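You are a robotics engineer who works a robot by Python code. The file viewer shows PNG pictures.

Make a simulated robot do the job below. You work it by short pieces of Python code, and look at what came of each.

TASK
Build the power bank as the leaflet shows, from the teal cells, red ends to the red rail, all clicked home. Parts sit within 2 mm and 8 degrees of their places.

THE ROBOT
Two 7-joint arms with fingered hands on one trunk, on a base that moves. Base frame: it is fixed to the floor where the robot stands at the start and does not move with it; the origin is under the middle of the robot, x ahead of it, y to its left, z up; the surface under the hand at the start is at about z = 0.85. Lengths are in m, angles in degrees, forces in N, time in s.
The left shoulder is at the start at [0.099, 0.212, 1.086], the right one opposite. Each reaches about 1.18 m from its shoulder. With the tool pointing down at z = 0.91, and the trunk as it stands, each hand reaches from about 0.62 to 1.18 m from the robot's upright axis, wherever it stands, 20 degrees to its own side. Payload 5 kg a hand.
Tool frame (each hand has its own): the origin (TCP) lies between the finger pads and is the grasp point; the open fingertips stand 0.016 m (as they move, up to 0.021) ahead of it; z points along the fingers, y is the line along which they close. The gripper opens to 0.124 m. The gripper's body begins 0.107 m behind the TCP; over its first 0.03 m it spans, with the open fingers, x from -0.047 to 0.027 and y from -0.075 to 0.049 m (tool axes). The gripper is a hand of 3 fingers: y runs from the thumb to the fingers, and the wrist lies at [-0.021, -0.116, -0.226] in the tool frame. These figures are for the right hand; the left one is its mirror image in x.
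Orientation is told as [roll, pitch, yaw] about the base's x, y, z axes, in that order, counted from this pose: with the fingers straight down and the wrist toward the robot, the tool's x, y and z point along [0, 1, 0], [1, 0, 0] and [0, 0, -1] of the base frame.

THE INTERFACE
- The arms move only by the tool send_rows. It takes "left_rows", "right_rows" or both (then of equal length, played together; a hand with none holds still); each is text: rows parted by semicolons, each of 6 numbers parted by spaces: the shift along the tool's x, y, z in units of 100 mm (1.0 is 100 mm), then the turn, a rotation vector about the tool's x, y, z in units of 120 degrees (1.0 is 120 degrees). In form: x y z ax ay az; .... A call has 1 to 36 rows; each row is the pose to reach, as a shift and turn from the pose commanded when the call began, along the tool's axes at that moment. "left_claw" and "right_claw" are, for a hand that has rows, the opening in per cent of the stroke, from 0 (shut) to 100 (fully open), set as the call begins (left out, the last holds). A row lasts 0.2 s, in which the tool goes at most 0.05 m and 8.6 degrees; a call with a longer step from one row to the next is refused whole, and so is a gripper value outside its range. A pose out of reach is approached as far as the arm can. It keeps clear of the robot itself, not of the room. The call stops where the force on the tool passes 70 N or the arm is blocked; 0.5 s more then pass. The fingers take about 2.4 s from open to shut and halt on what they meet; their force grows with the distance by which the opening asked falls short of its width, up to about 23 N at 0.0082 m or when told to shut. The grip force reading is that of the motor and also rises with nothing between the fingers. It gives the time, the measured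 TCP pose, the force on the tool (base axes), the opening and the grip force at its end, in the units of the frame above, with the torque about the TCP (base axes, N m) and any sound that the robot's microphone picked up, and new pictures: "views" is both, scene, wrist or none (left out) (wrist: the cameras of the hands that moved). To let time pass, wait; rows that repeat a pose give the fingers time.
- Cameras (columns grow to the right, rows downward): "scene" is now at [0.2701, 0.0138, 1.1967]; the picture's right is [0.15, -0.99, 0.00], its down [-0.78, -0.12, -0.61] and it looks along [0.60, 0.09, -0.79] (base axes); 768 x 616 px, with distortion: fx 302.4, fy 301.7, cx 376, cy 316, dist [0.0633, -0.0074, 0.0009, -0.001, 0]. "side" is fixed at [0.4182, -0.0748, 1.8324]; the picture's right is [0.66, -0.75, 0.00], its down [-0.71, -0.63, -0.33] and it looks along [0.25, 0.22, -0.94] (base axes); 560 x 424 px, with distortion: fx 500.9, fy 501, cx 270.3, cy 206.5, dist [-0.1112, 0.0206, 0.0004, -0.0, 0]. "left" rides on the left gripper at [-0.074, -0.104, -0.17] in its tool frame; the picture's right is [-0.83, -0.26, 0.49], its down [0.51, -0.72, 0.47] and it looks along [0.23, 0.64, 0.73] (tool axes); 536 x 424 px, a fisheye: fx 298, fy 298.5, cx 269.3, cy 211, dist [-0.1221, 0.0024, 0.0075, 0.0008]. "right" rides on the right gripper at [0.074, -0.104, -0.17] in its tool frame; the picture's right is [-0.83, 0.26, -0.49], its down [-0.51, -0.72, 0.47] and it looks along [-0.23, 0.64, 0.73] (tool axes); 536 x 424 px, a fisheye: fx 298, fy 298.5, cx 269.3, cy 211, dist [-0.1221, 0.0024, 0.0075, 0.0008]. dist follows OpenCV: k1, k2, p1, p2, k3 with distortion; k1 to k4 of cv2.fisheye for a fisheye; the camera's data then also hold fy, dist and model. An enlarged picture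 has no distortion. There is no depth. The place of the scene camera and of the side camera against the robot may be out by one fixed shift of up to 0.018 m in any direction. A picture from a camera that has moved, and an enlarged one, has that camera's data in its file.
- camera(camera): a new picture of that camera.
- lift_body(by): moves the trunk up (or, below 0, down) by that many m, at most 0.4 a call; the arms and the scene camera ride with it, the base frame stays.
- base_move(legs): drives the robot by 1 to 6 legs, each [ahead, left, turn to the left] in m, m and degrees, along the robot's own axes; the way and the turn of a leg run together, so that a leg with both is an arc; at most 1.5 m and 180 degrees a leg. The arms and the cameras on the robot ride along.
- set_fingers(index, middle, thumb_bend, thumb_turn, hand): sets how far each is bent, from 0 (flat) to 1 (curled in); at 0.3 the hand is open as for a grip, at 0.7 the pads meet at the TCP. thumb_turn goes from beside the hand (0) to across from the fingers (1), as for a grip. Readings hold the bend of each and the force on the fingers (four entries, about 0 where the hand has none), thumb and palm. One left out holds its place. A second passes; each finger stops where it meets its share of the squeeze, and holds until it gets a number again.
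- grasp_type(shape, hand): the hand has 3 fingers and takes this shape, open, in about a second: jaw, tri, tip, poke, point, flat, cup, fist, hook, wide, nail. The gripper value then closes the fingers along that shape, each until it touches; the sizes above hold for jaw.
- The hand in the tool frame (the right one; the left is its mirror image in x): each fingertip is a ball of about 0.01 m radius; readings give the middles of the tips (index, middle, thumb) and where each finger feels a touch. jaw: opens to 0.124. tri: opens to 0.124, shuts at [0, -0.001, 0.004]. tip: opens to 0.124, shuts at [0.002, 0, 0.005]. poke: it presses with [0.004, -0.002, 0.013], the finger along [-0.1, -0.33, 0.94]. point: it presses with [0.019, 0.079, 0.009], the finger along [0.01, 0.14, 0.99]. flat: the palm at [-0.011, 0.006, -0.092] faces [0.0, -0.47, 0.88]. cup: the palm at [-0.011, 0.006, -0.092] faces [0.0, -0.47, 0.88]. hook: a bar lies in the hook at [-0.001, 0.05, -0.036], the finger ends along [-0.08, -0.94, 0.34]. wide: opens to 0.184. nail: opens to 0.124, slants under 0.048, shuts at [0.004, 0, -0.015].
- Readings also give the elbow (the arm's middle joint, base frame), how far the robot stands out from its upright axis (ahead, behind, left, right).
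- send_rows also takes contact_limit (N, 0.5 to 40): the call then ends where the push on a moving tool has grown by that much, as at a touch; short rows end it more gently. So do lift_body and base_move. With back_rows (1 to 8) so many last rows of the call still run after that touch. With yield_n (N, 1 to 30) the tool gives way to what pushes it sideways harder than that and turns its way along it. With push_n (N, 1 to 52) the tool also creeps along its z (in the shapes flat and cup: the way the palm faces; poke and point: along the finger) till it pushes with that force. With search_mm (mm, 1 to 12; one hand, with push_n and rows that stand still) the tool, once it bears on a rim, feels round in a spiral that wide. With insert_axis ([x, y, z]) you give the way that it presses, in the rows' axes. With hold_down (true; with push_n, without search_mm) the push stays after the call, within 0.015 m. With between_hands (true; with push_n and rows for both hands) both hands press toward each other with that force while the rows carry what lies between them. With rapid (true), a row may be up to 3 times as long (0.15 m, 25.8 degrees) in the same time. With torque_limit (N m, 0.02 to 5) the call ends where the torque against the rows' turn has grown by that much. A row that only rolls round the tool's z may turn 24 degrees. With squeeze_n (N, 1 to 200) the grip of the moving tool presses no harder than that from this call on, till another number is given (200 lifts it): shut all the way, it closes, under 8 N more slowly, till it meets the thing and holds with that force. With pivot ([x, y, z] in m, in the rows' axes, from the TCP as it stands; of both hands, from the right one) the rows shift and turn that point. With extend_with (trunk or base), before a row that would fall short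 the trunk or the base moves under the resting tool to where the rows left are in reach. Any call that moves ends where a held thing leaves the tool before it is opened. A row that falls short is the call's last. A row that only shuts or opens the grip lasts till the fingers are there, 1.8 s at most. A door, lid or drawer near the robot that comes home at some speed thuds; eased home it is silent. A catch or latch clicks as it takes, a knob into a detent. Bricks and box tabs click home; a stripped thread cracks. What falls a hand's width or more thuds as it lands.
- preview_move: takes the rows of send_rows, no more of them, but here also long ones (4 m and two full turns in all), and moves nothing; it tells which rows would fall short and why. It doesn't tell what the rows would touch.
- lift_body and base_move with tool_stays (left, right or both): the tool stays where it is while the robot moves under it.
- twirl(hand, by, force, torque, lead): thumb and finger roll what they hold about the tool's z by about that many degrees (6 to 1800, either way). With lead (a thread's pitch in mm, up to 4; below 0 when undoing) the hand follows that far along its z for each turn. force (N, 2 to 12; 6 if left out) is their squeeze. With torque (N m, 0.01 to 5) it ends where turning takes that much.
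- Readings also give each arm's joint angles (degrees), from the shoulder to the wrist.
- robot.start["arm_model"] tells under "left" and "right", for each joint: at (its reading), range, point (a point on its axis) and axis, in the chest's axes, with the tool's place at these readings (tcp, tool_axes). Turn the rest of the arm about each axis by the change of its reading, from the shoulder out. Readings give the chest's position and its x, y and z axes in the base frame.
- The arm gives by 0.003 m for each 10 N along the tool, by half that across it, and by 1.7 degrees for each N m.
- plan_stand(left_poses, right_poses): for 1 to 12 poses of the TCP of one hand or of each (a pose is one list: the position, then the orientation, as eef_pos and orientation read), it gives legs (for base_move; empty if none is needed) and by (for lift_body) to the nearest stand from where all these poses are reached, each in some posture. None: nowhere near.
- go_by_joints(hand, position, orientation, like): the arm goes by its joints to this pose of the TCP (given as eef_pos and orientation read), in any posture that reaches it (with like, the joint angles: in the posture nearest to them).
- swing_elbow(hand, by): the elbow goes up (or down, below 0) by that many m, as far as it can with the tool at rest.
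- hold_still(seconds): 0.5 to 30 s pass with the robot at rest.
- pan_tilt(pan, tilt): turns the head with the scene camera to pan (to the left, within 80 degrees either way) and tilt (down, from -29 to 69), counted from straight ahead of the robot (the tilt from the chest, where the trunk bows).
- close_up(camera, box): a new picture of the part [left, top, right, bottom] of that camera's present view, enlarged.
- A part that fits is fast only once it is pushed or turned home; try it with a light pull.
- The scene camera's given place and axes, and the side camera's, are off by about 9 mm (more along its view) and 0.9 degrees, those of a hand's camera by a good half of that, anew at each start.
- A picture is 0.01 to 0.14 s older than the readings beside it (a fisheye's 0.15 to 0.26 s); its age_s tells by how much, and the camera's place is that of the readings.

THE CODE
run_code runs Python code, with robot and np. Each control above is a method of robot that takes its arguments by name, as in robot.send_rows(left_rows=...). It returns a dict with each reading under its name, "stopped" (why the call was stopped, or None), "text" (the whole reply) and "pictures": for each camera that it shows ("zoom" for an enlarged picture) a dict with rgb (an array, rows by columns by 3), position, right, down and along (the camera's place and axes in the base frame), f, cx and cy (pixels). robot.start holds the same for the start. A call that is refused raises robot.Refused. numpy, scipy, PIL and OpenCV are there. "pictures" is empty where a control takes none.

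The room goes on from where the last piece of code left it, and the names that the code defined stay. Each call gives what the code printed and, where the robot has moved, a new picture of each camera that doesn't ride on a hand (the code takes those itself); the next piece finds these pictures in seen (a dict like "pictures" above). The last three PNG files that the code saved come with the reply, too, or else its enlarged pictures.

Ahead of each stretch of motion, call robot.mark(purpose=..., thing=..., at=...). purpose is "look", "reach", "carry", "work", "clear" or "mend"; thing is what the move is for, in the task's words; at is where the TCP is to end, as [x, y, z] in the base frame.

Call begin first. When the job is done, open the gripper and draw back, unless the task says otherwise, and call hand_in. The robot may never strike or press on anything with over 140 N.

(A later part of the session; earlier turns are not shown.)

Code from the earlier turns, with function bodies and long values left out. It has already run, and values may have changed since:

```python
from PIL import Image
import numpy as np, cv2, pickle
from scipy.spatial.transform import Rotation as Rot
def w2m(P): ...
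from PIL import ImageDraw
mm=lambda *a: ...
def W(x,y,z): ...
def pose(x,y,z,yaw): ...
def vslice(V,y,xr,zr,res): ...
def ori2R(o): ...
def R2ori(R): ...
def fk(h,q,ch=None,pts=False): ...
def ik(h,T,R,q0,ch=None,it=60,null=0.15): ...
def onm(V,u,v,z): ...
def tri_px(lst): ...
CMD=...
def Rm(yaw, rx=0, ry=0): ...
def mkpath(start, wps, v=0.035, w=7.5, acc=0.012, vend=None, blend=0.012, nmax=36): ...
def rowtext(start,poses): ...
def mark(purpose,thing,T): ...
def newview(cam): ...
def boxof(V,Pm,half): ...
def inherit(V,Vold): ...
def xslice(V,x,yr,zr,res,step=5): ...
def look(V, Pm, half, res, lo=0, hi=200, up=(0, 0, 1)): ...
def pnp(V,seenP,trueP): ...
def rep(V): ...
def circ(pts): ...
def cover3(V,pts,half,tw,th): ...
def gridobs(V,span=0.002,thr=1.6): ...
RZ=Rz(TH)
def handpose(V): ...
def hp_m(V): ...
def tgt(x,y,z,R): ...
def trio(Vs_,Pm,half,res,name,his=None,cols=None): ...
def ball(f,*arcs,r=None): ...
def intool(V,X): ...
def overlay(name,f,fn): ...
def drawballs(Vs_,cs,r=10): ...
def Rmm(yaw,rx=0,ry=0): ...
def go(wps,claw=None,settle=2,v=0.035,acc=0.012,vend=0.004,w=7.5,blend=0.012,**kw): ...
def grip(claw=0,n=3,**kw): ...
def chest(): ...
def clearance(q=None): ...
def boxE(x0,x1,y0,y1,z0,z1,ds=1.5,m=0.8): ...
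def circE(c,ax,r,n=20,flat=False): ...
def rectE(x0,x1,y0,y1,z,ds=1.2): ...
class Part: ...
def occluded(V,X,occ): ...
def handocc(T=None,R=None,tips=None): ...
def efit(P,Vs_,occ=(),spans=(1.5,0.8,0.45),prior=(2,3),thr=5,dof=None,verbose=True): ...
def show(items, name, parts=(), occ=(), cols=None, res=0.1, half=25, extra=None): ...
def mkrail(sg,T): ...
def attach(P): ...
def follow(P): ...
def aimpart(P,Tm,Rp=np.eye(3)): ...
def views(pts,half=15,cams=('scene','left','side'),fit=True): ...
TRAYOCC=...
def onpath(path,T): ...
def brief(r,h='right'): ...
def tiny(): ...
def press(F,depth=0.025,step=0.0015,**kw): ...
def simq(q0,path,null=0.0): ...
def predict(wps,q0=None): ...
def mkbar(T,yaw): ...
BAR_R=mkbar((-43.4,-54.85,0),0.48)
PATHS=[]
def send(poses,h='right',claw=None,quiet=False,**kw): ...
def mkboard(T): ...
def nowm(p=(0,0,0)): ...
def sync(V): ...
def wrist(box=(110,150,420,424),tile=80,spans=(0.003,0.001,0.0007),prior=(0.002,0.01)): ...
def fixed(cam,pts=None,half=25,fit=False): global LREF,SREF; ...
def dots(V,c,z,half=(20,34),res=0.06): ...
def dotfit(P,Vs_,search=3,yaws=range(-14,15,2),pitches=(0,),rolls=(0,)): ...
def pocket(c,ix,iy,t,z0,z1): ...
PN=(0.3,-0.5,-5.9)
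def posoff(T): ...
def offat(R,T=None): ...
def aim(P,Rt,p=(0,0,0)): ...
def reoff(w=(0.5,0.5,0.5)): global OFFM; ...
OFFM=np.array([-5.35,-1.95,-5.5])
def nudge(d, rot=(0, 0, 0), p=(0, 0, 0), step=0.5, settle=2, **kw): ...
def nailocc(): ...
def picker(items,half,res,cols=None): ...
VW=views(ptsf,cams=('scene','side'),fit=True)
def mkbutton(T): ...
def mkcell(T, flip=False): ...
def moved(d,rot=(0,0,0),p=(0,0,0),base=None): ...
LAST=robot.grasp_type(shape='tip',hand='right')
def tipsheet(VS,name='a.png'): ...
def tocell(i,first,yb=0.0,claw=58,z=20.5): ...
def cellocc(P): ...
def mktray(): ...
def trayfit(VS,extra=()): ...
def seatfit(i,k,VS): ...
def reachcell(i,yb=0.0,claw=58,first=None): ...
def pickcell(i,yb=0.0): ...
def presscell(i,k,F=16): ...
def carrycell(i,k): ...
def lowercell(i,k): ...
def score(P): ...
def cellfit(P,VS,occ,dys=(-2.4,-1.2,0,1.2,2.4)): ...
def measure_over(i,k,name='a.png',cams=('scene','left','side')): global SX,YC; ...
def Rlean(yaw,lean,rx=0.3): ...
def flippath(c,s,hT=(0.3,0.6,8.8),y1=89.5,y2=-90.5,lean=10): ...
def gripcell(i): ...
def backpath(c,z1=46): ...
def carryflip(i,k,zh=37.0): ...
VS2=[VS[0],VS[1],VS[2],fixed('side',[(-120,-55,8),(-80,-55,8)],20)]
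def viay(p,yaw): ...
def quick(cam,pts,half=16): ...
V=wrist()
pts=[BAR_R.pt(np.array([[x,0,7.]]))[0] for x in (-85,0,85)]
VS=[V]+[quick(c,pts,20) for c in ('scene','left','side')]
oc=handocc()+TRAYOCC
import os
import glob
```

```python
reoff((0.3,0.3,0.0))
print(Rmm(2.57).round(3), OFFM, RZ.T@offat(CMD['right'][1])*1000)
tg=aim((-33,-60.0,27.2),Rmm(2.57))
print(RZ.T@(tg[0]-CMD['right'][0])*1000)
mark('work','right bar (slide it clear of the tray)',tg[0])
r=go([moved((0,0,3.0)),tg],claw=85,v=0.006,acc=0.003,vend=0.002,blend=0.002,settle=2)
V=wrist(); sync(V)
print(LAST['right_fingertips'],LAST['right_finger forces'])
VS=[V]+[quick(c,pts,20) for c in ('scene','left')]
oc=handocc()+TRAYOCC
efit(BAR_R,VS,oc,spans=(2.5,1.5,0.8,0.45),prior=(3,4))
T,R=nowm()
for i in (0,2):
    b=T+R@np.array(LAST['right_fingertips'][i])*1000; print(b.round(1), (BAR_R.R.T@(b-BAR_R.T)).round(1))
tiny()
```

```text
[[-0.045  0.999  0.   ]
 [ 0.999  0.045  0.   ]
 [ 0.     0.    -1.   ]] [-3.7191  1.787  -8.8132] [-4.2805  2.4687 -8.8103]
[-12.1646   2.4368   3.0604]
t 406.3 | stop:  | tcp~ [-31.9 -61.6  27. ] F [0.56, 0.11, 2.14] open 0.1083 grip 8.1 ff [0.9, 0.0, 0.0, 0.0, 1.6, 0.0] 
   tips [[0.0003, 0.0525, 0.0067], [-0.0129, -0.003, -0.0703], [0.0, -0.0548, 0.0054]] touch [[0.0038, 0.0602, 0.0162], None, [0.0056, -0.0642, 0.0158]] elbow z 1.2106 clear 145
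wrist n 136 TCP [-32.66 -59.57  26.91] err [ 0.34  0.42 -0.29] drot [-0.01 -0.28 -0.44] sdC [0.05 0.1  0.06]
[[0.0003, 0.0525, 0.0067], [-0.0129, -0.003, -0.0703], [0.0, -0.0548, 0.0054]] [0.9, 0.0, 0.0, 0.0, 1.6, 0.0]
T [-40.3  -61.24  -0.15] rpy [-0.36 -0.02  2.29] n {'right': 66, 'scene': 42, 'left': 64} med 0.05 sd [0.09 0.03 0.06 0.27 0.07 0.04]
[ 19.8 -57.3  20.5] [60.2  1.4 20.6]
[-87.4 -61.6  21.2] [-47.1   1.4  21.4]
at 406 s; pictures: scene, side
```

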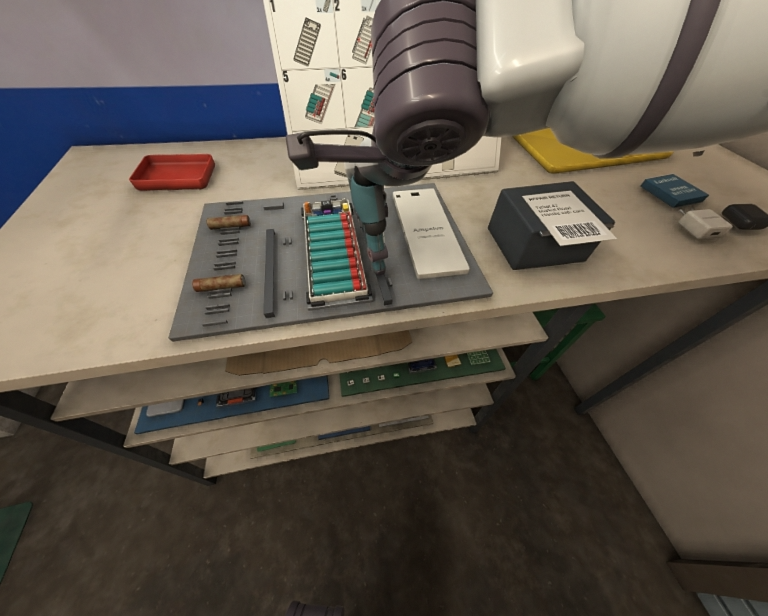

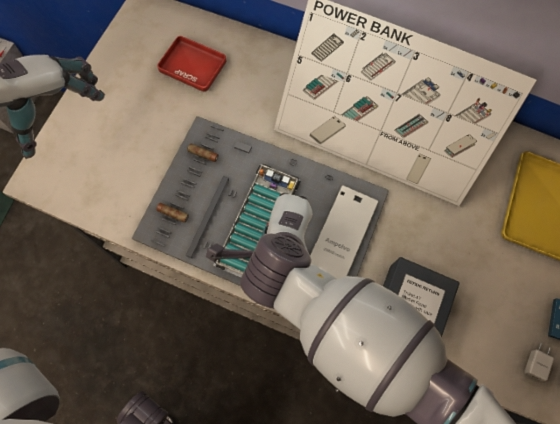

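```python
tg=moved((0,-13,0),(0,0,-1.2))
mark('work','right bar (slide it clear of the tray)',moved((0,-27,0))[0])
r=go([tg],v=0.0026,acc=0.0015,vend=0.0015,settle=1,push_n=3.5)
V=wrist(); sync(V)
print(LAST['right_fingertips'],LAST['right_finger forces'])
BAR_R.T=BAR_R.T+[0,-13,0]; BAR_R.R=Rot.from_euler('z',1.1,degrees=True).as_matrix()
pts=[BAR_R.pt(np.array([[x,0,7.]]))[0] for x in (-85,0,85)]
VS=[V]+[quick(c,pts,20) for c in ('scene','left')]
oc=handocc()+TRAYOCC
efit(BAR_R,VS,oc,spans=(2.5,1.5,0.8,0.45),prior=(3,6))
T,R=nowm()
for i in (0,2):
    b=T+R@np.array(LAST['right_fingertips'][i])*1000; print(b.round(1), (BAR_R.R.T@(b-BAR_R.T)).round(1))
show([(v,p) for v in VS[:3] for p in pts],'b.png',[BAR_R],oc,cols=3,res=0.2,half=30)
```

```text
t 407.9 | stop:  | tcp~ [-34.  -74.4  26.3] F [-0.2, -0.3, 2.4] open 0.1083 grip 7.8 ff [1.4, 0.0, 0.1, 0.1, 1.1, 0.0] 
   tips [[0.0003, 0.0525, 0.0067], [-0.0129, -0.003, -0.0703], [0.001, -0.0567, 0.0064]] touch [[0.0032, 0.0604, 0.0164], None, [0.0052, -0.0648, 0.0159]] elbow z 1.2082 clear 142
wrist n 151 TCP [-33.39 -71.45  26.76] err [-0.4   1.48  0.45] drot [ 0.15 -0.32 -0.2 ] sdC [0.04 0.07 0.04]
[[0.0003, 0.0525, 0.0067], [-0.0129, -0.003, -0.0703], [0.001, -0.0567, 0.0064]] [1.4, 0.0, 0.1, 0.1, 1.1, 0.0]
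T [-41.7  -72.58  -0.62] rpy [-0.4  -0.49  1.66] n {'right': 63, 'scene': 27, 'left': 60} med 0.07 sd [0.1  0.05 0.07 0.28 0.08 0.05]
[ 19.1 -70.1  20.4] [61.1  0.6 20.4]
[-90.1 -71.6  20. ] [-48.1   2.2  21.1]
at 408 s; pictures: scene, side, b.png
```

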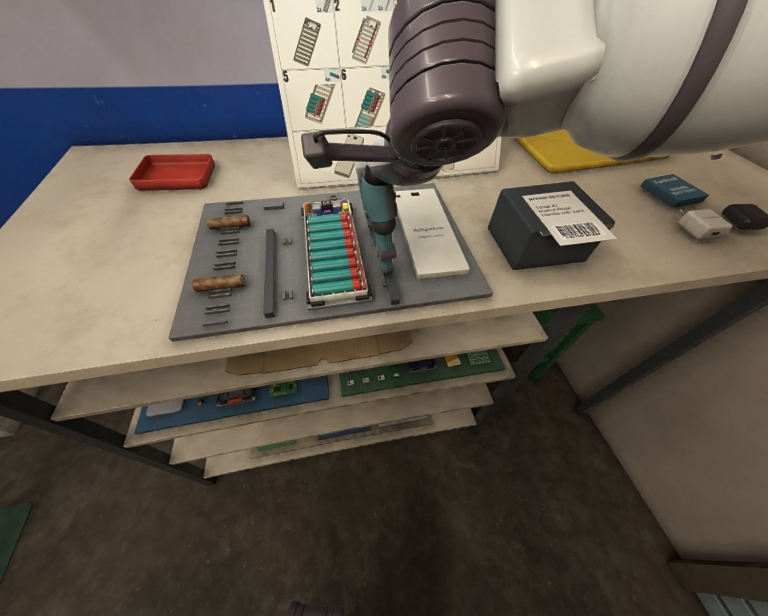

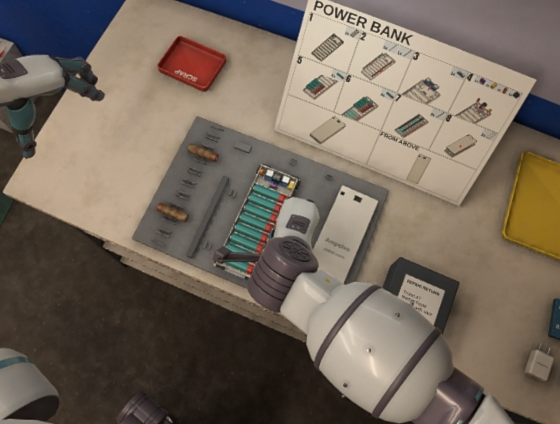

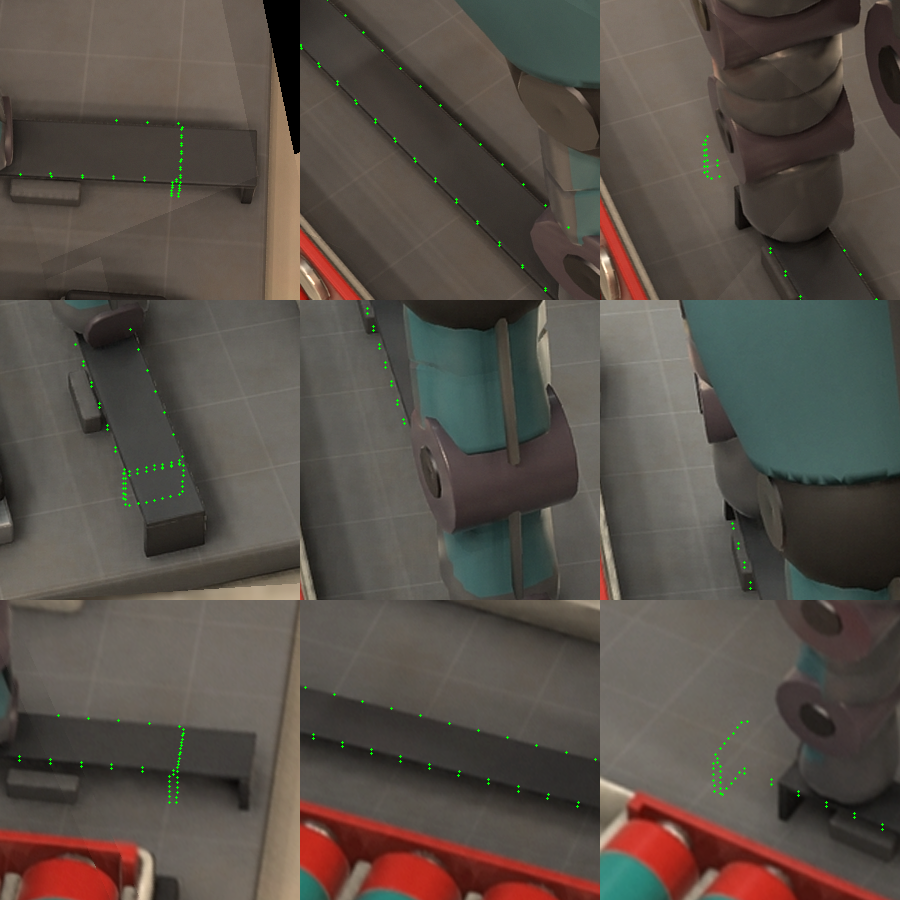

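```python
BAR_R.T=np.array([-55.5,-73,0]); BAR_R.R=Rot.from_euler('z',1.7,degrees=True).as_matrix()
efit(BAR_R,VS,oc,spans=(3,2,1.2,0.8,0.45),prior=(4,3))
pts=[BAR_R.pt(np.array([[x,0,5.]]))[0] for x in (-88,0,85)]
show([(v,p) for v in VS[:3] for p in (pts[0],pts[2])],'b.png',[BAR_R],oc,cols=2,res=0.15,half=25)
f=picker([(v,p) for v in VS[:3] for p in (pts[0],pts[2])],25,0.15,2)
```

```text
T [-56.31 -73.03  -0.35] rpy [-1.63 -0.09  1.52] n {'right': 95, 'scene': 78, 'left': 103} med 0.12 sd [0.04 0.03 0.06 0.34 0.04 0.03]
at 408 s; pictures: b.png
```

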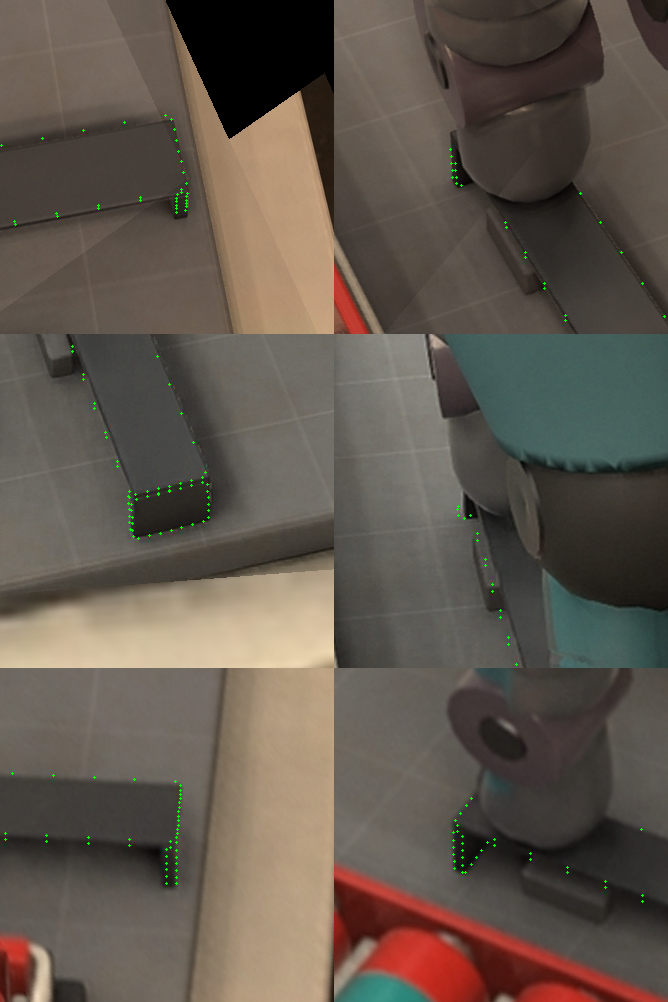

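```python
tg=moved((6,-16,0),(0,0,-1.2))
r=go([tg],v=0.003,acc=0.0015,vend=0.0015,settle=1,push_n=3.5)
V=wrist(); sync(V)
print(LAST['right_fingertips'],LAST['right_finger forces'])
BAR_R.T=BAR_R.T+[5,-16,0]; BAR_R.R=Rot.from_euler('z',0.5,degrees=True).as_matrix()
pts=[BAR_R.pt(np.array([[x,0,7.]]))[0] for x in (-85,0,85)]
VS=[V]+[quick(c,pts,20) for c in ('scene','left')]
oc=handocc()+TRAYOCC
efit(BAR_R,VS,oc,spans=(3.5,2.5,1.5,0.8,0.45),prior=(4,5))
T,R=nowm()
for i in (0,2):
    b=T+R@np.array(LAST['right_fingertips'][i])*1000; print(b.round(1), (BAR_R.R.T@(b-BAR_R.T)).round(1))
show([(v,p) for v in VS[:3] for p in pts],'b.png',[BAR_R],oc,cols=3,res=0.2,half=30)
```

```text
t 409.7 | stop:  | tcp~ [-28.1 -91.4  26.7] F [-0.9, 0.6, 4.0] open 0.1083 grip 7.7 ff [2.9, 0.1, 0.1, 0.0, 0.9, 0.0] 
   tips [[0.0003, 0.0525, 0.0067], [-0.0129, -0.003, -0.0703], [-0.0002, -0.0561, 0.0058]] touch [[0.0045, 0.0606, 0.0158], None, [0.005, -0.0652, 0.0149]] elbow z 1.2058 clear 138
wrist n 165 TCP [-27.83 -88.15  26.48] err [-0.85  0.67 -0.23] drot [ 0.24 -0.47 -0.46] sdC [0.06 0.08 0.06]
[[0.0003, 0.0525, 0.0067], [-0.0129, -0.003, -0.0703], [-0.0002, -0.0561, 0.0058]] [2.9, 0.1, 0.1, 0.0, 0.9, 0.0]
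T [-52.26 -86.17  -0.25] rpy [-0.68  0.04  1.01] n {'right': 111, 'scene': 123, 'left': 96} med 0.09 sd [0.03 0.02 0.05 0.22 0.03 0.02]
[ 24.7 -88.1  20.2] [76.9 -3.5 20.5]
[-83.9 -88.   20.2] [-31.7  -1.6  20.4]
at 410 s; pictures: scene, side, b.png
```

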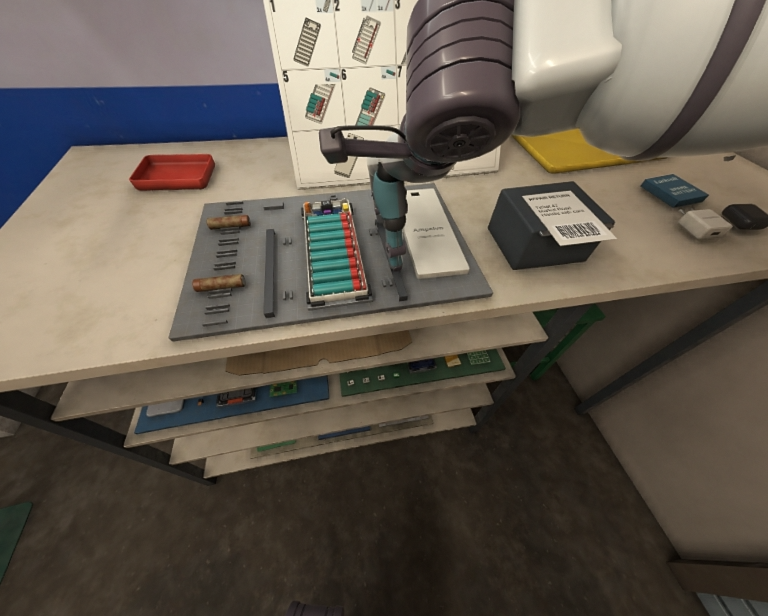

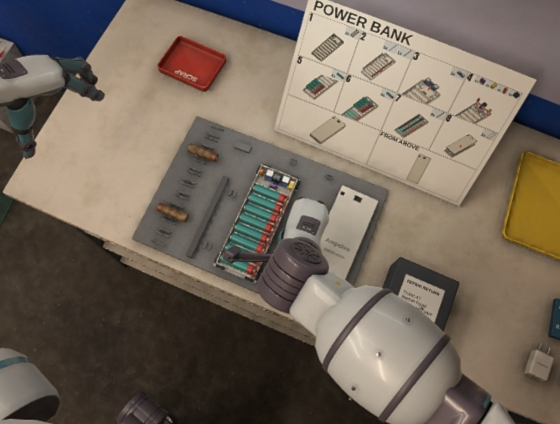

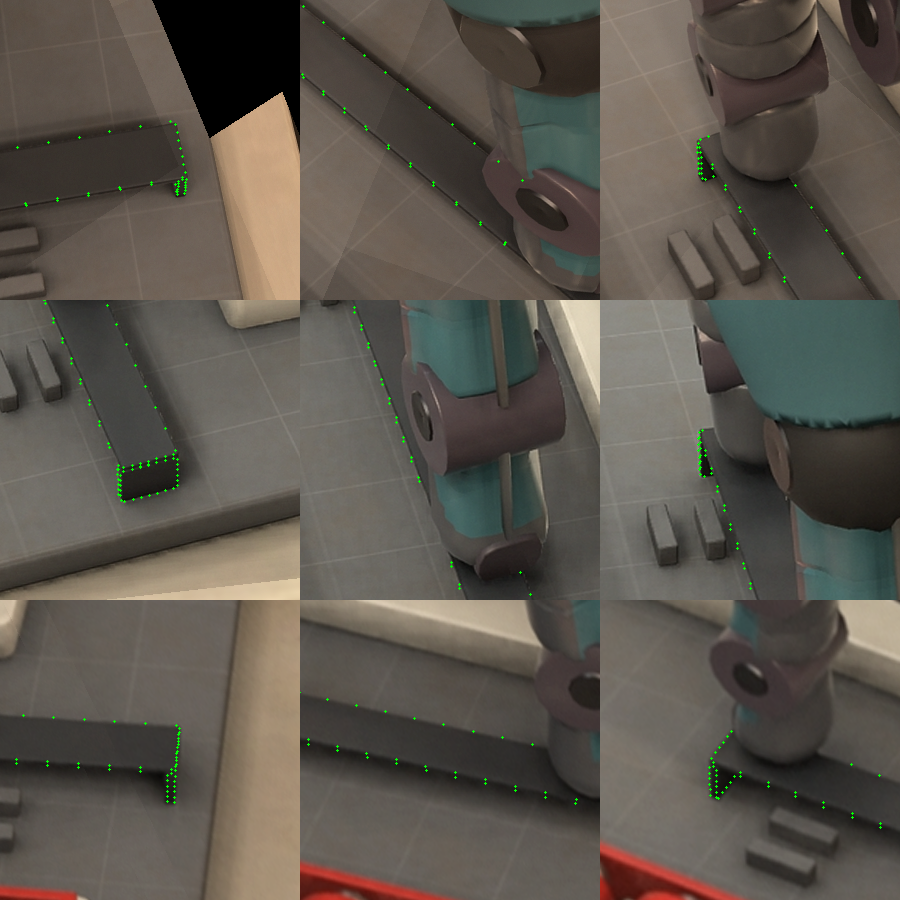

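```python
def nailsph(T,R,op):
    ti=np.array([5.3,10.2+op/2,-14.5]); tt=np.array([3.0,-9.7-op/2,-16.1]); occ=[]
    for s in np.linspace(0,1,9):
        occ.append(('i1',T+R@(ti+s*np.array([-2.5,20,-3.6])),9.9+s*2)); occ.append(('t1',T+R@(tt+s*np.array([-5,-26,-8])),11.4+s*3))
        occ.append(('i2',T+R@(ti+np.array([-2.5,20,-3.6])+s*np.array([0,22,-19])),13)); occ.append(('t2',T+R@(tt+np.array([-5,-26,-8])+s*np.array([-3,0,-45])),15))
    return occ
def boxd(p,b):
    d=np.maximum(np.maximum(np.array(b[0::2])-p,p-np.array(b[1::2])),0); return np.linalg.norm(d)
OBS={'rail':[-130,50,-37.3,-35,0,24],'wall':[-131,90,-39.3,-37,0,20],'lid':[-106,110,-200,-120.6,0,10.2],'mat':[-200,200,-200,200,-5,0]}
for rx in (0,2,3,4,6):
    Rt=Rmm(91,rx); P_=np.array([-52.26,-86.17,9.2]); T_=P_-Rt@np.array([3.5,PN[1],PN[2]])
    print(rx,Rt[:,1].round(3),[(op,{k:round(min(boxd(c,b)-r_ for n,c,r_ in nailsph(T_,Rt,op)),1) for k,b in OBS.items()}) for op in (5,11)])
print(PN)
for p in PATHS[-14:]:
    print(p['kw'],p['q1'],p['stopped'])
```

```text
0 [-0.017  1.     0.   ] [(5, {'rail': np.float64(-4.7), 'wall': np.float64(-2.9), 'lid': np.float64(1.9), 'mat': np.float64(7.9)}), (11, {'rail': np.float64(-6.7), 'wall': np.float64(-5.0), 'lid': np.float64(1.4), 'mat': np.float64(7.9)})]
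2 [-0.017  0.999  0.035] [(5, {'rail': np.float64(-3.0), 'wall': np.float64(-1.5), 'lid': np.float64(0.7), 'mat': np.float64(7.6)}), (11, {'rail': np.float64(-5.1), 'wall': np.float64(-3.5), 'lid': np.float64(0.2), 'mat': np.float64(7.5)})]
3 [-0.017  0.998  0.052] [(5, {'rail': np.float64(-2.2), 'wall': np.float64(-0.8), 'lid': np.float64(0.1), 'mat': np.float64(7.4)}), (11, {'rail': np.float64(-4.2), 'wall': np.float64(-2.7), 'lid': np.float64(-0.4), 'mat': np.float64(7.2)})]
4 [-0.017  0.997  0.07 ] [(5, {'rail': np.float64(-1.5), 'wall': np.float64(-0.1), 'lid': np.float64(-0.5), 'mat': np.float64(7.2)}), (11, {'rail': np.float64(-3.4), 'wall': np.float64(-1.9), 'lid': np.float64(-1.0), 'mat': np.float64(7.0)})]
6 [-0.017  0.994  0.105] [(5, {'rail': np.float64(0.0), 'wall': np.float64(1.3), 'lid': np.float64(-1.8), 'mat': np.float64(6.7)}), (11, {'rail': np.float64(-1.8), 'wall': np.float64(-0.6), 'lid': np.float64(-2.2), 'mat': np.float64(6.4)})]
(0.3, -0.5, -5.9)
{} [126.5, 3.6, -88.2, 81.5, 110.7, -59.9, -35.0] None
{'contact_limit': 3} [125.9, 3.8, -89.2, 82.0, 110.3, -58.7, -35.1] None
{'squeeze_n': 8} [125.9, 3.8, -89.2, 82.0, 110.3, -58.7, -35.1] None
{} [140.3, -2.0, -102.5, 85.3, 90.9, -112.6, 155.5] None
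{} [140.3, -2.1, -102.5, 85.2, 90.9, -112.6, 155.5] None
{'contact_limit': 2.5} [139.8, -2.1, -102.7, 85.4, 90.6, -112.5, 155.8] stopped in row 8 (right hand): the force on the tool changed by as much as was asked; the commanded pose now lies on the row's line, as far along as the tool got
{} [140.7, -1.8, -101.6, 85.5, 91.1, -113.5, 155.4] None
{'contact_limit': 16} [139.7, -1.9, -101.9, 85.4, 90.2, -113.3, 155.6] stopped in row 11 (right hand): the force on the tool changed by as much as was asked; the commanded pose now lies on the row's line, as far along as the tool got
{} [143.1, 27.1, -105.2, 123.0, 60.5, -68.9, 85.4] None
{'contact_limit': 3.5} [142.5, 26.6, -105.7, 122.4, 60.8, -68.4, 85.3] stopped in row 10 (right hand): the force on the tool changed by as much as was asked; the commanded pose now lies on the row's line, as far along as the tool got
{'push_n': 4} [142.1, 27.4, -105.6, 120.6, 60.7, -67.3, 83.0] None
{} [142.1, 28.2, -105.1, 122.3, 60.6, -67.2, 82.6] None
{'push_n': 3.5} [142.0, 29.7, -105.1, 122.8, 60.4, -67.4, 82.4] None
{'push_n': 3.5} [141.7, 31.2, -105.2, 122.4, 60.0, -67.4, 82.1] None
at 410 s; pictures: none, as the robot has not moved
```

```python
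VT=type(V)
print([k for k in V.__dict__])
for k,v in list(globals().items()):
    if isinstance(v,VT): print(k,v.cam,getattr(v,'t',None), (w2m(v.T)*1000).round(0) if hasattr(v,'T') else '')
    elif isinstance(v,(list,tuple)) and len(v) and all(isinstance(x,VT) for x in v): print(k,[x.cam for x in v],[(w2m(x.T)*1000).round(0) for x in v if hasattr(x,'T')])
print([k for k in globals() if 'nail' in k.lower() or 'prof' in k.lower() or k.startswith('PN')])
```

```text
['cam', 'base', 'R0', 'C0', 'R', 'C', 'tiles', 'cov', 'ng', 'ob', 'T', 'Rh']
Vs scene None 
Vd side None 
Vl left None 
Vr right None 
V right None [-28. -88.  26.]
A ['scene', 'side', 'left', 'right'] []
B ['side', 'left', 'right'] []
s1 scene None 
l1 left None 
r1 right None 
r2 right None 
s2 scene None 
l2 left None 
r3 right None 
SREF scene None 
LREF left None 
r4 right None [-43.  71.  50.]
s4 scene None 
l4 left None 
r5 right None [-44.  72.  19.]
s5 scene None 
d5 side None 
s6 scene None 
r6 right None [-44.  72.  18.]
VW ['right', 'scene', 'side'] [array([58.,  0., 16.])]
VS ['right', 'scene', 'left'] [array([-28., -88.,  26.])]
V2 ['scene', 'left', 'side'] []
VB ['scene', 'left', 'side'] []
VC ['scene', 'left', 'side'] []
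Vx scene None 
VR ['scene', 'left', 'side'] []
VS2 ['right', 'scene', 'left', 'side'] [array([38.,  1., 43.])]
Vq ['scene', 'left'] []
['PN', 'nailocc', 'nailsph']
at 410 s; pictures: none, as the robot has not moved
```

```python
for S in (VW,VS2):
    print((RZ.T@S[0].Rh).round(2), [len(v.tiles) for v in S])
show([(v,w2m(S[0].T)*1000+[0,0,10]) for S in (VW,VS2) for v in S[:3]],'b.png',cols=3,res=0.3,half=65)
```

```text
[[-1.    0.01  0.  ]
 [ 0.01  1.    0.06]
 [-0.    0.06 -1.  ]] [20, 7, 1]
[[ 1.   -0.03  0.  ]
 [-0.03 -1.   -0.  ]
 [ 0.    0.   -1.  ]] [36, 10, 21, 1]
at 410 s; pictures: b.png
```

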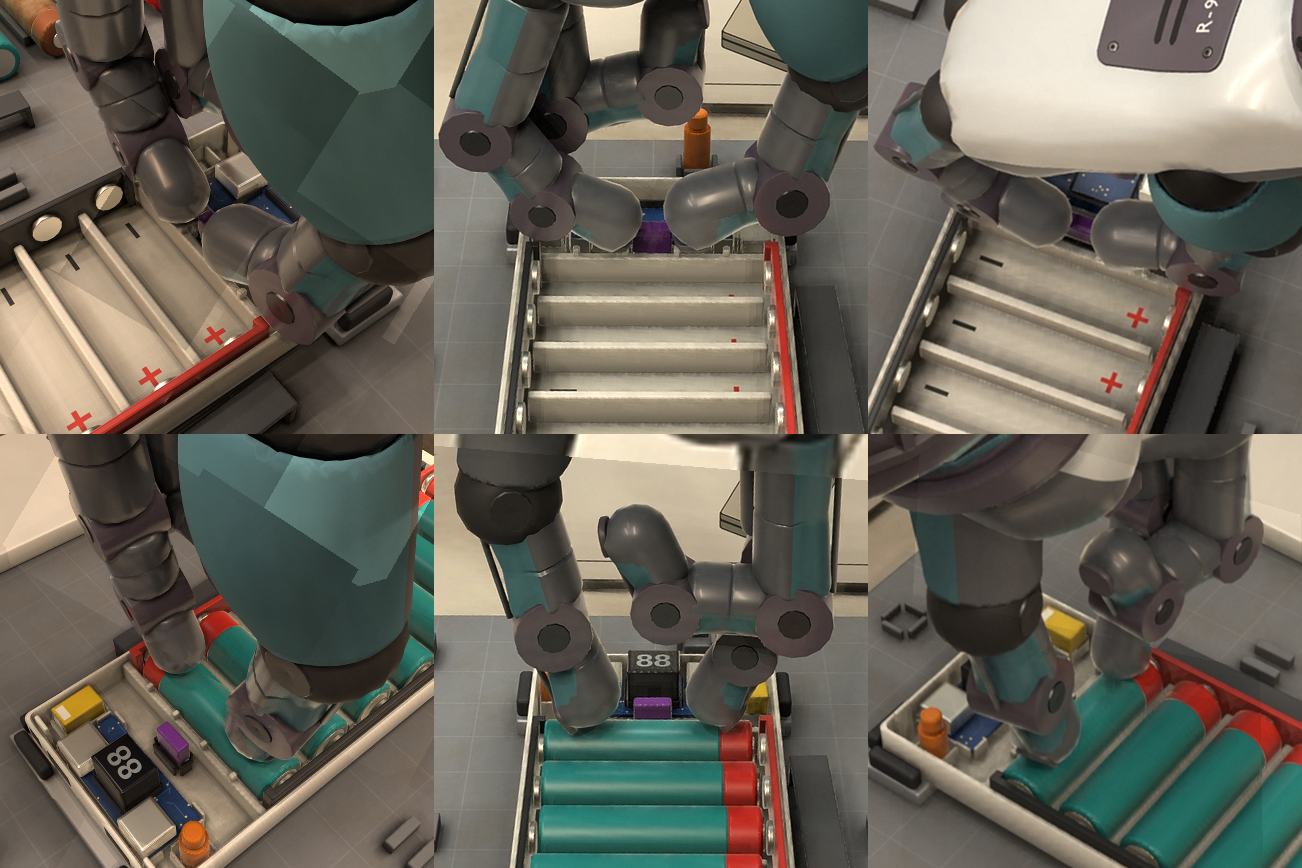

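```python
Tn=w2m(VW[0].T)*1000; Rn=RZ.T@VW[0].Rh
ims=[]
for Vv in (VW[1],):
    im,f_,px=look(Vv,Tn+[0,0,15],65,0.11,0,190); I=Image.fromarray(im); D=ImageDraw.Draw(I)
    C=w2m(Vv.C)*1000
    for n,c,r_ in nailsph(Tn,Rn,3)[::1]:
        d=(c-C)/np.linalg.norm(c-C); e1=np.cross(d,[0,0,1.]); e1/=np.linalg.norm(e1); e2=np.cross(d,e1)
        a=np.linspace(0,2*np.pi,24); P_=px(c+r_*(np.outer(np.cos(a),e1)+np.outer(np.sin(a),e2)))
        for u,v in P_: D.point([u,v],fill=(0,255,0)); D.point([u+1,v],fill=(0,255,0))
    I.save('b.png')
print(C,Tn)
```

```text
[-404.1058   -2.8431  322.9962] [58.2787  0.2097 16.0048]
at 410 s; pictures: b.png
```

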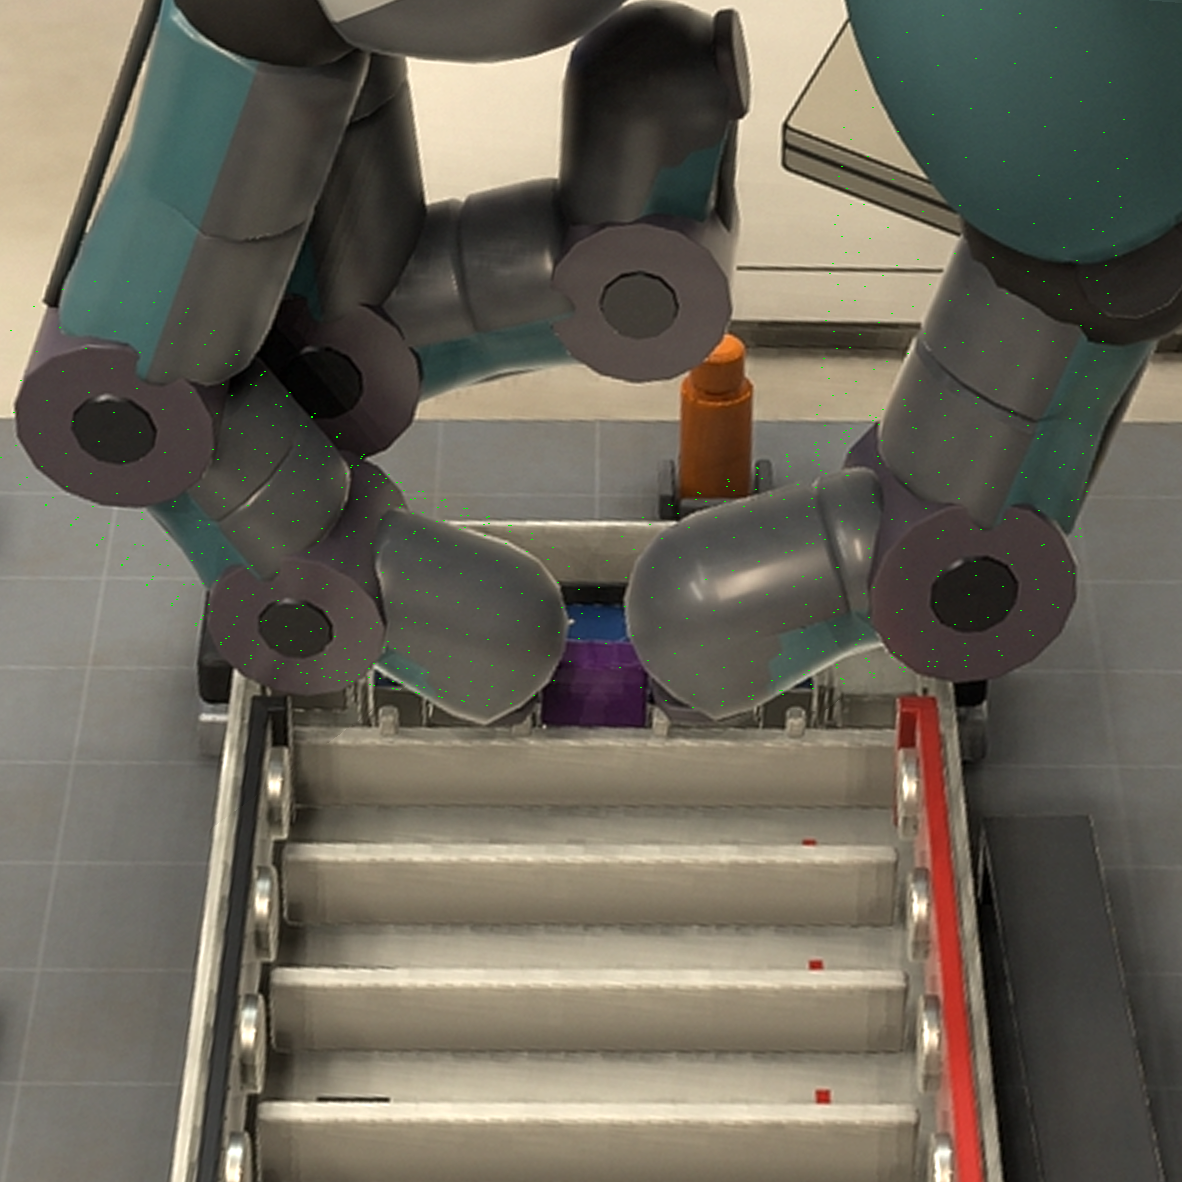

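```python
r=go([moved((1.5,-4,0))],v=0.002,acc=0.0015,vend=0.0015,settle=0,push_n=3,quiet=True)
pre=aim((-51.5,-89,52),Rmm(91,4),(3.5,PN[1],PN[2]))
mark('reach','right bar',pre[0])
r=go([moved((0,0,20))],v=0.012,acc=0.005,vend=0.006,settle=0,quiet=True)
LAST=robot.grasp_type(shape='nail',hand='right')
pre2=aim((-51.5,-89,36),Rmm(91,4),(3.5,PN[1],PN[2]))
predict([pre,pre2])
print(w2m(np.array(LAST['right_eef_pos']))*1000, LAST['right_joint angles'])
VS=[quick(c,pts,20) for c in ('scene','left')]
BAR_R.T=BAR_R.T+[1,-3,0]
efit(BAR_R,VS,TRAYOCC,spans=(3,2,1.2,0.8,0.45),prior=(3,3))
show([(v,p) for v in VS for p in pts],'b.png',[BAR_R],TRAYOCC,cols=3,res=0.2,half=30)
```

```text
pred q [128.  36. -90. 104. 122. -61. -49.] elbow z 1.111 min clear 104 min margin 22 err 0.0000
[-19.6902 -90.438   32.9575] [141.8, 31.7, -104.3, 122.2, 61.1, -67.9, 80.9]
T [-51.72 -89.05   0.34] rpy [-0.64 -0.    1.66] n {'scene': 148, 'left': 102} med 0.08 sd [0.04 0.03 0.04 0.2  0.03 0.02]
at 413 s; pictures: scene, side, b.png
```

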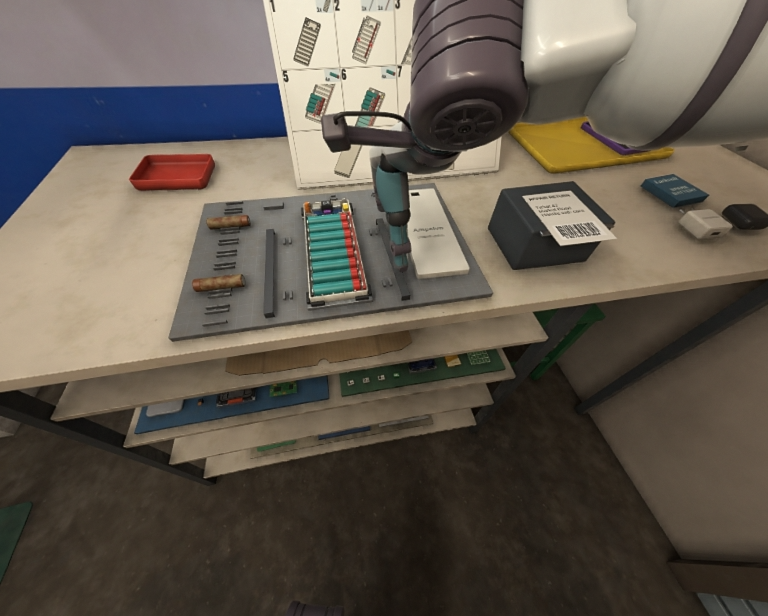

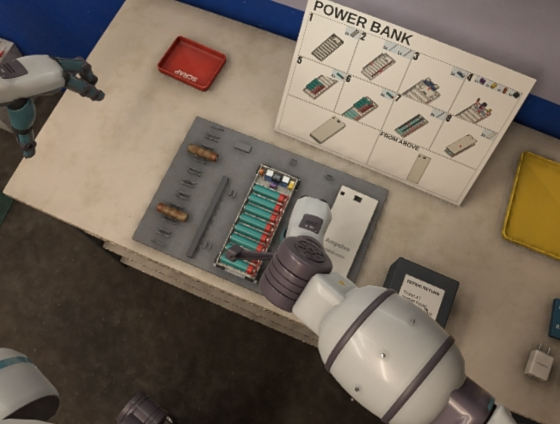

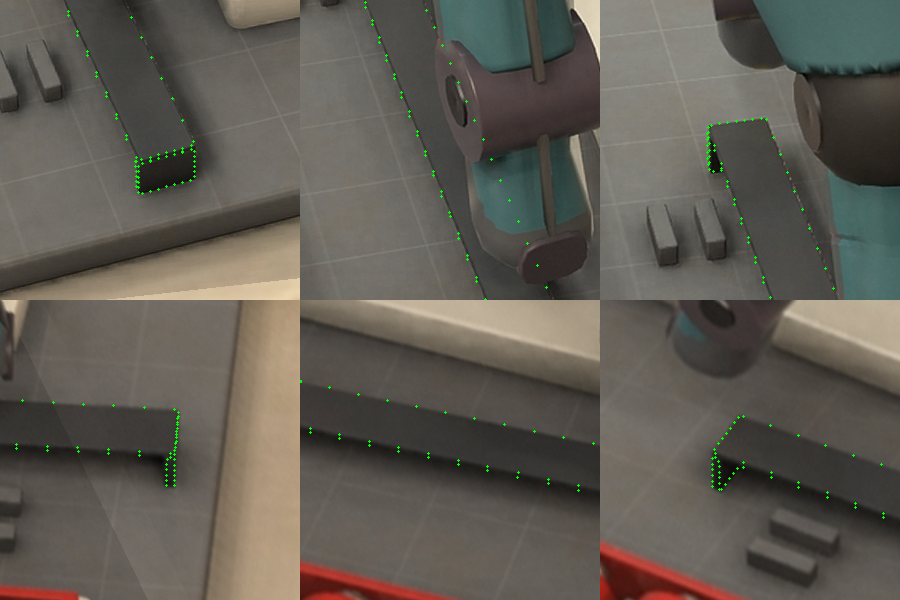

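```python
PB=(3.5,PN[1],PN[2]); RB=Rmm(93.5,3.5)
a=aim((-51.7,-89,56),Rmm(80,3),PB); b=aim((-51.7,-89.0,46),RB,PB); c=aim((-51.7,-89.0,18),RB,PB)
mark('reach','right bar',aim((-51.7,-89.0,9.2),RB,PB)[0])
r=go([a,b,c],claw=9,v=0.012,acc=0.005,vend=0.003,w=7,blend=0.006)
pts=[BAR_R.pt(np.array([[x,0,7.]]))[0] for x in (-85,0,85)]
VS=views(pts,20,('scene','left'))
print('nail',nowm(PB)[0].round(2),LAST['right_fingertips'])
efit(BAR_R,VS,nailocc()+TRAYOCC,spans=(1.5,0.8,0.45),prior=(2,2))
show([(v,np.array([-51.7,-86,22.])) for v in VS],'b.png',[BAR_R],nailocc()+TRAYOCC,cols=3,res=0.25,half=60)
```

```text
t 417.4 | stop:  | tcp~ [-48.3 -87.1  14.6] F [-0.05, -0.25, -0.02] open 0.0128 grip 0.1 ff [0.0, 0.1, 0.0, 0.1, 0.1, 0.0] 
   tips [[0.0066, 0.0156, -0.015], [-0.0136, -0.0047, -0.056], [0.003, -0.0172, -0.0167]] touch None elbow z 1.0978 clear 81
wrist n 144 TCP [-48.18 -87.64  13.28] err [0.05 0.28 1.12] drot [ 0.6  -0.35 -0.2 ] sdC [0.04 0.05 0.05]
nail [-51.68 -88.76  19.09] [[0.0066, 0.0156, -0.015], [-0.0136, -0.0047, -0.056], [0.003, -0.0172, -0.0167]]
T [-51.32 -89.13  -0.03] rpy [-0.55  0.01  1.65] n {'right': 67, 'scene': 128, 'left': 87} med 0.09 sd [0.03 0.02 0.03 0.22 0.03 0.02]
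at 417 s; pictures: scene, side, b.png
```

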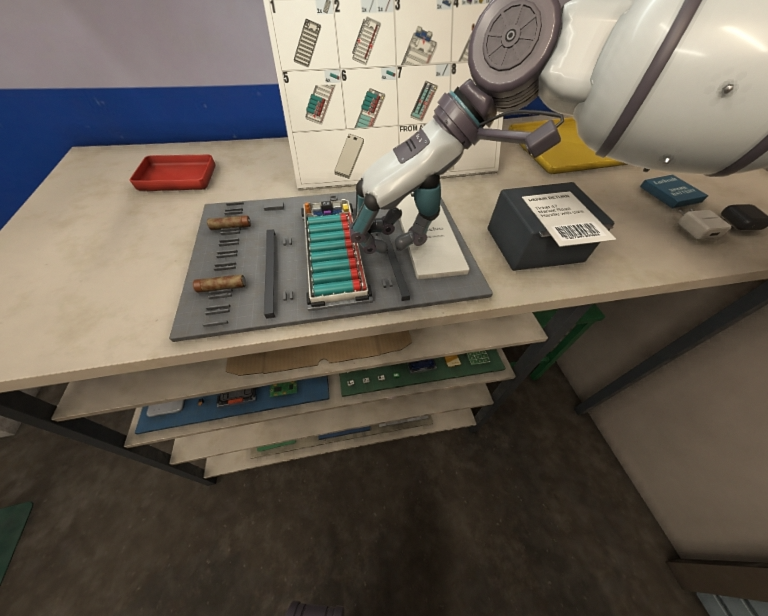

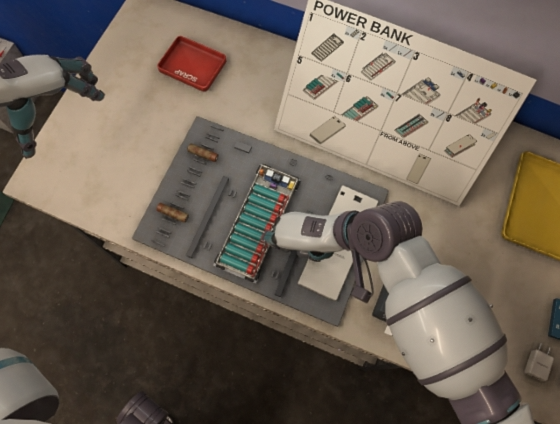

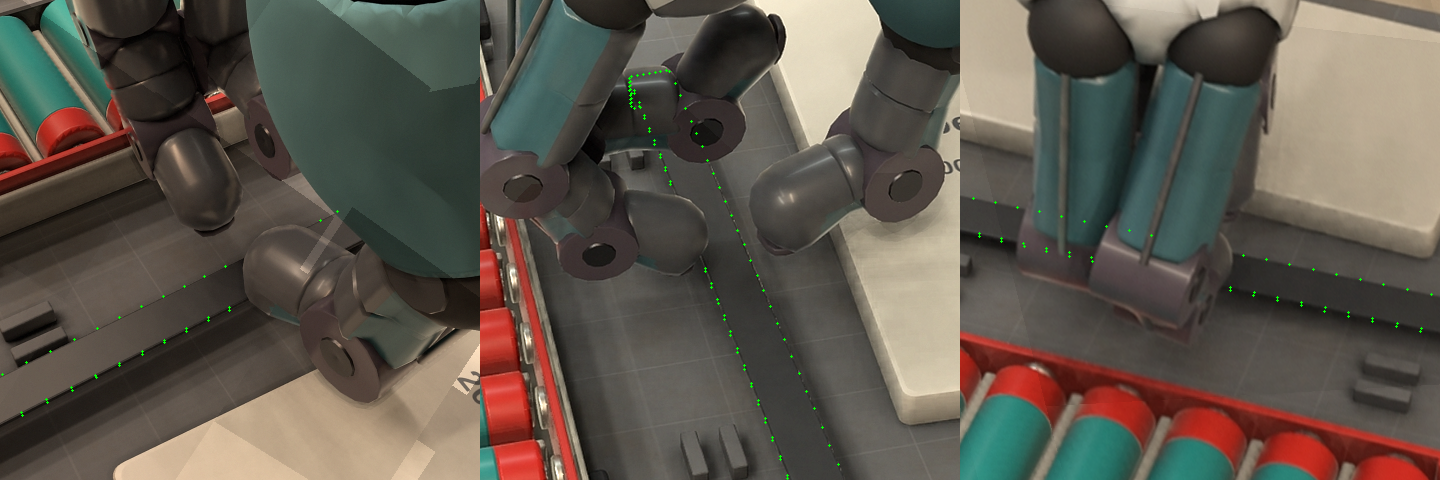

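```python
r=go([moved((0.3,-0.7,-9.8))],v=0.003,acc=0.002,vend=0.0012,settle=2,contact_limit=2.5)
VS=views(pts,20,('scene','left'))
print('nail',nowm(PB)[0].round(2),LAST['right_fingertips'])
efit(BAR_R,VS,nailocc()+TRAYOCC,spans=(1.5,0.8,0.45),prior=(2,2))
show([(v,np.array([-51.7,-88,14.])) for v in VS[:2]],'b.png',[BAR_R],nailocc()+TRAYOCC,cols=2,res=0.15,half=50)
```

```text
t 419.0 | stop:  | tcp~ [-46.7 -87.8   4.3] F [0.03, -0.55, -0.2] open 0.0128 grip 0.0 ff [0.1, 0.1, 0.0, 0.0, 0.0, 0.0] 
   tips [[0.0066, 0.0156, -0.015], [-0.0136, -0.0047, -0.056], [0.003, -0.0172, -0.0167]] touch None elbow z 1.0966 clear 74
wrist n 135 TCP [-48.24 -87.59   3.33] err [-0.3   1.03  0.98] drot [ 0.57 -0.35 -0.22] sdC [0.05 0.07 0.06]
nail [-51.74 -88.71   9.15] [[0.0066, 0.0156, -0.015], [-0.0136, -0.0047, -0.056], [0.003, -0.0172, -0.0167]]
T [-51.33 -89.17  -0.02] rpy [-0.57  0.02  1.64] n {'right': 72, 'scene': 125, 'left': 94} med 0.08 sd [0.02 0.02 0.02 0.2  0.03 0.02]
at 419 s; pictures: scene, side, b.png
```

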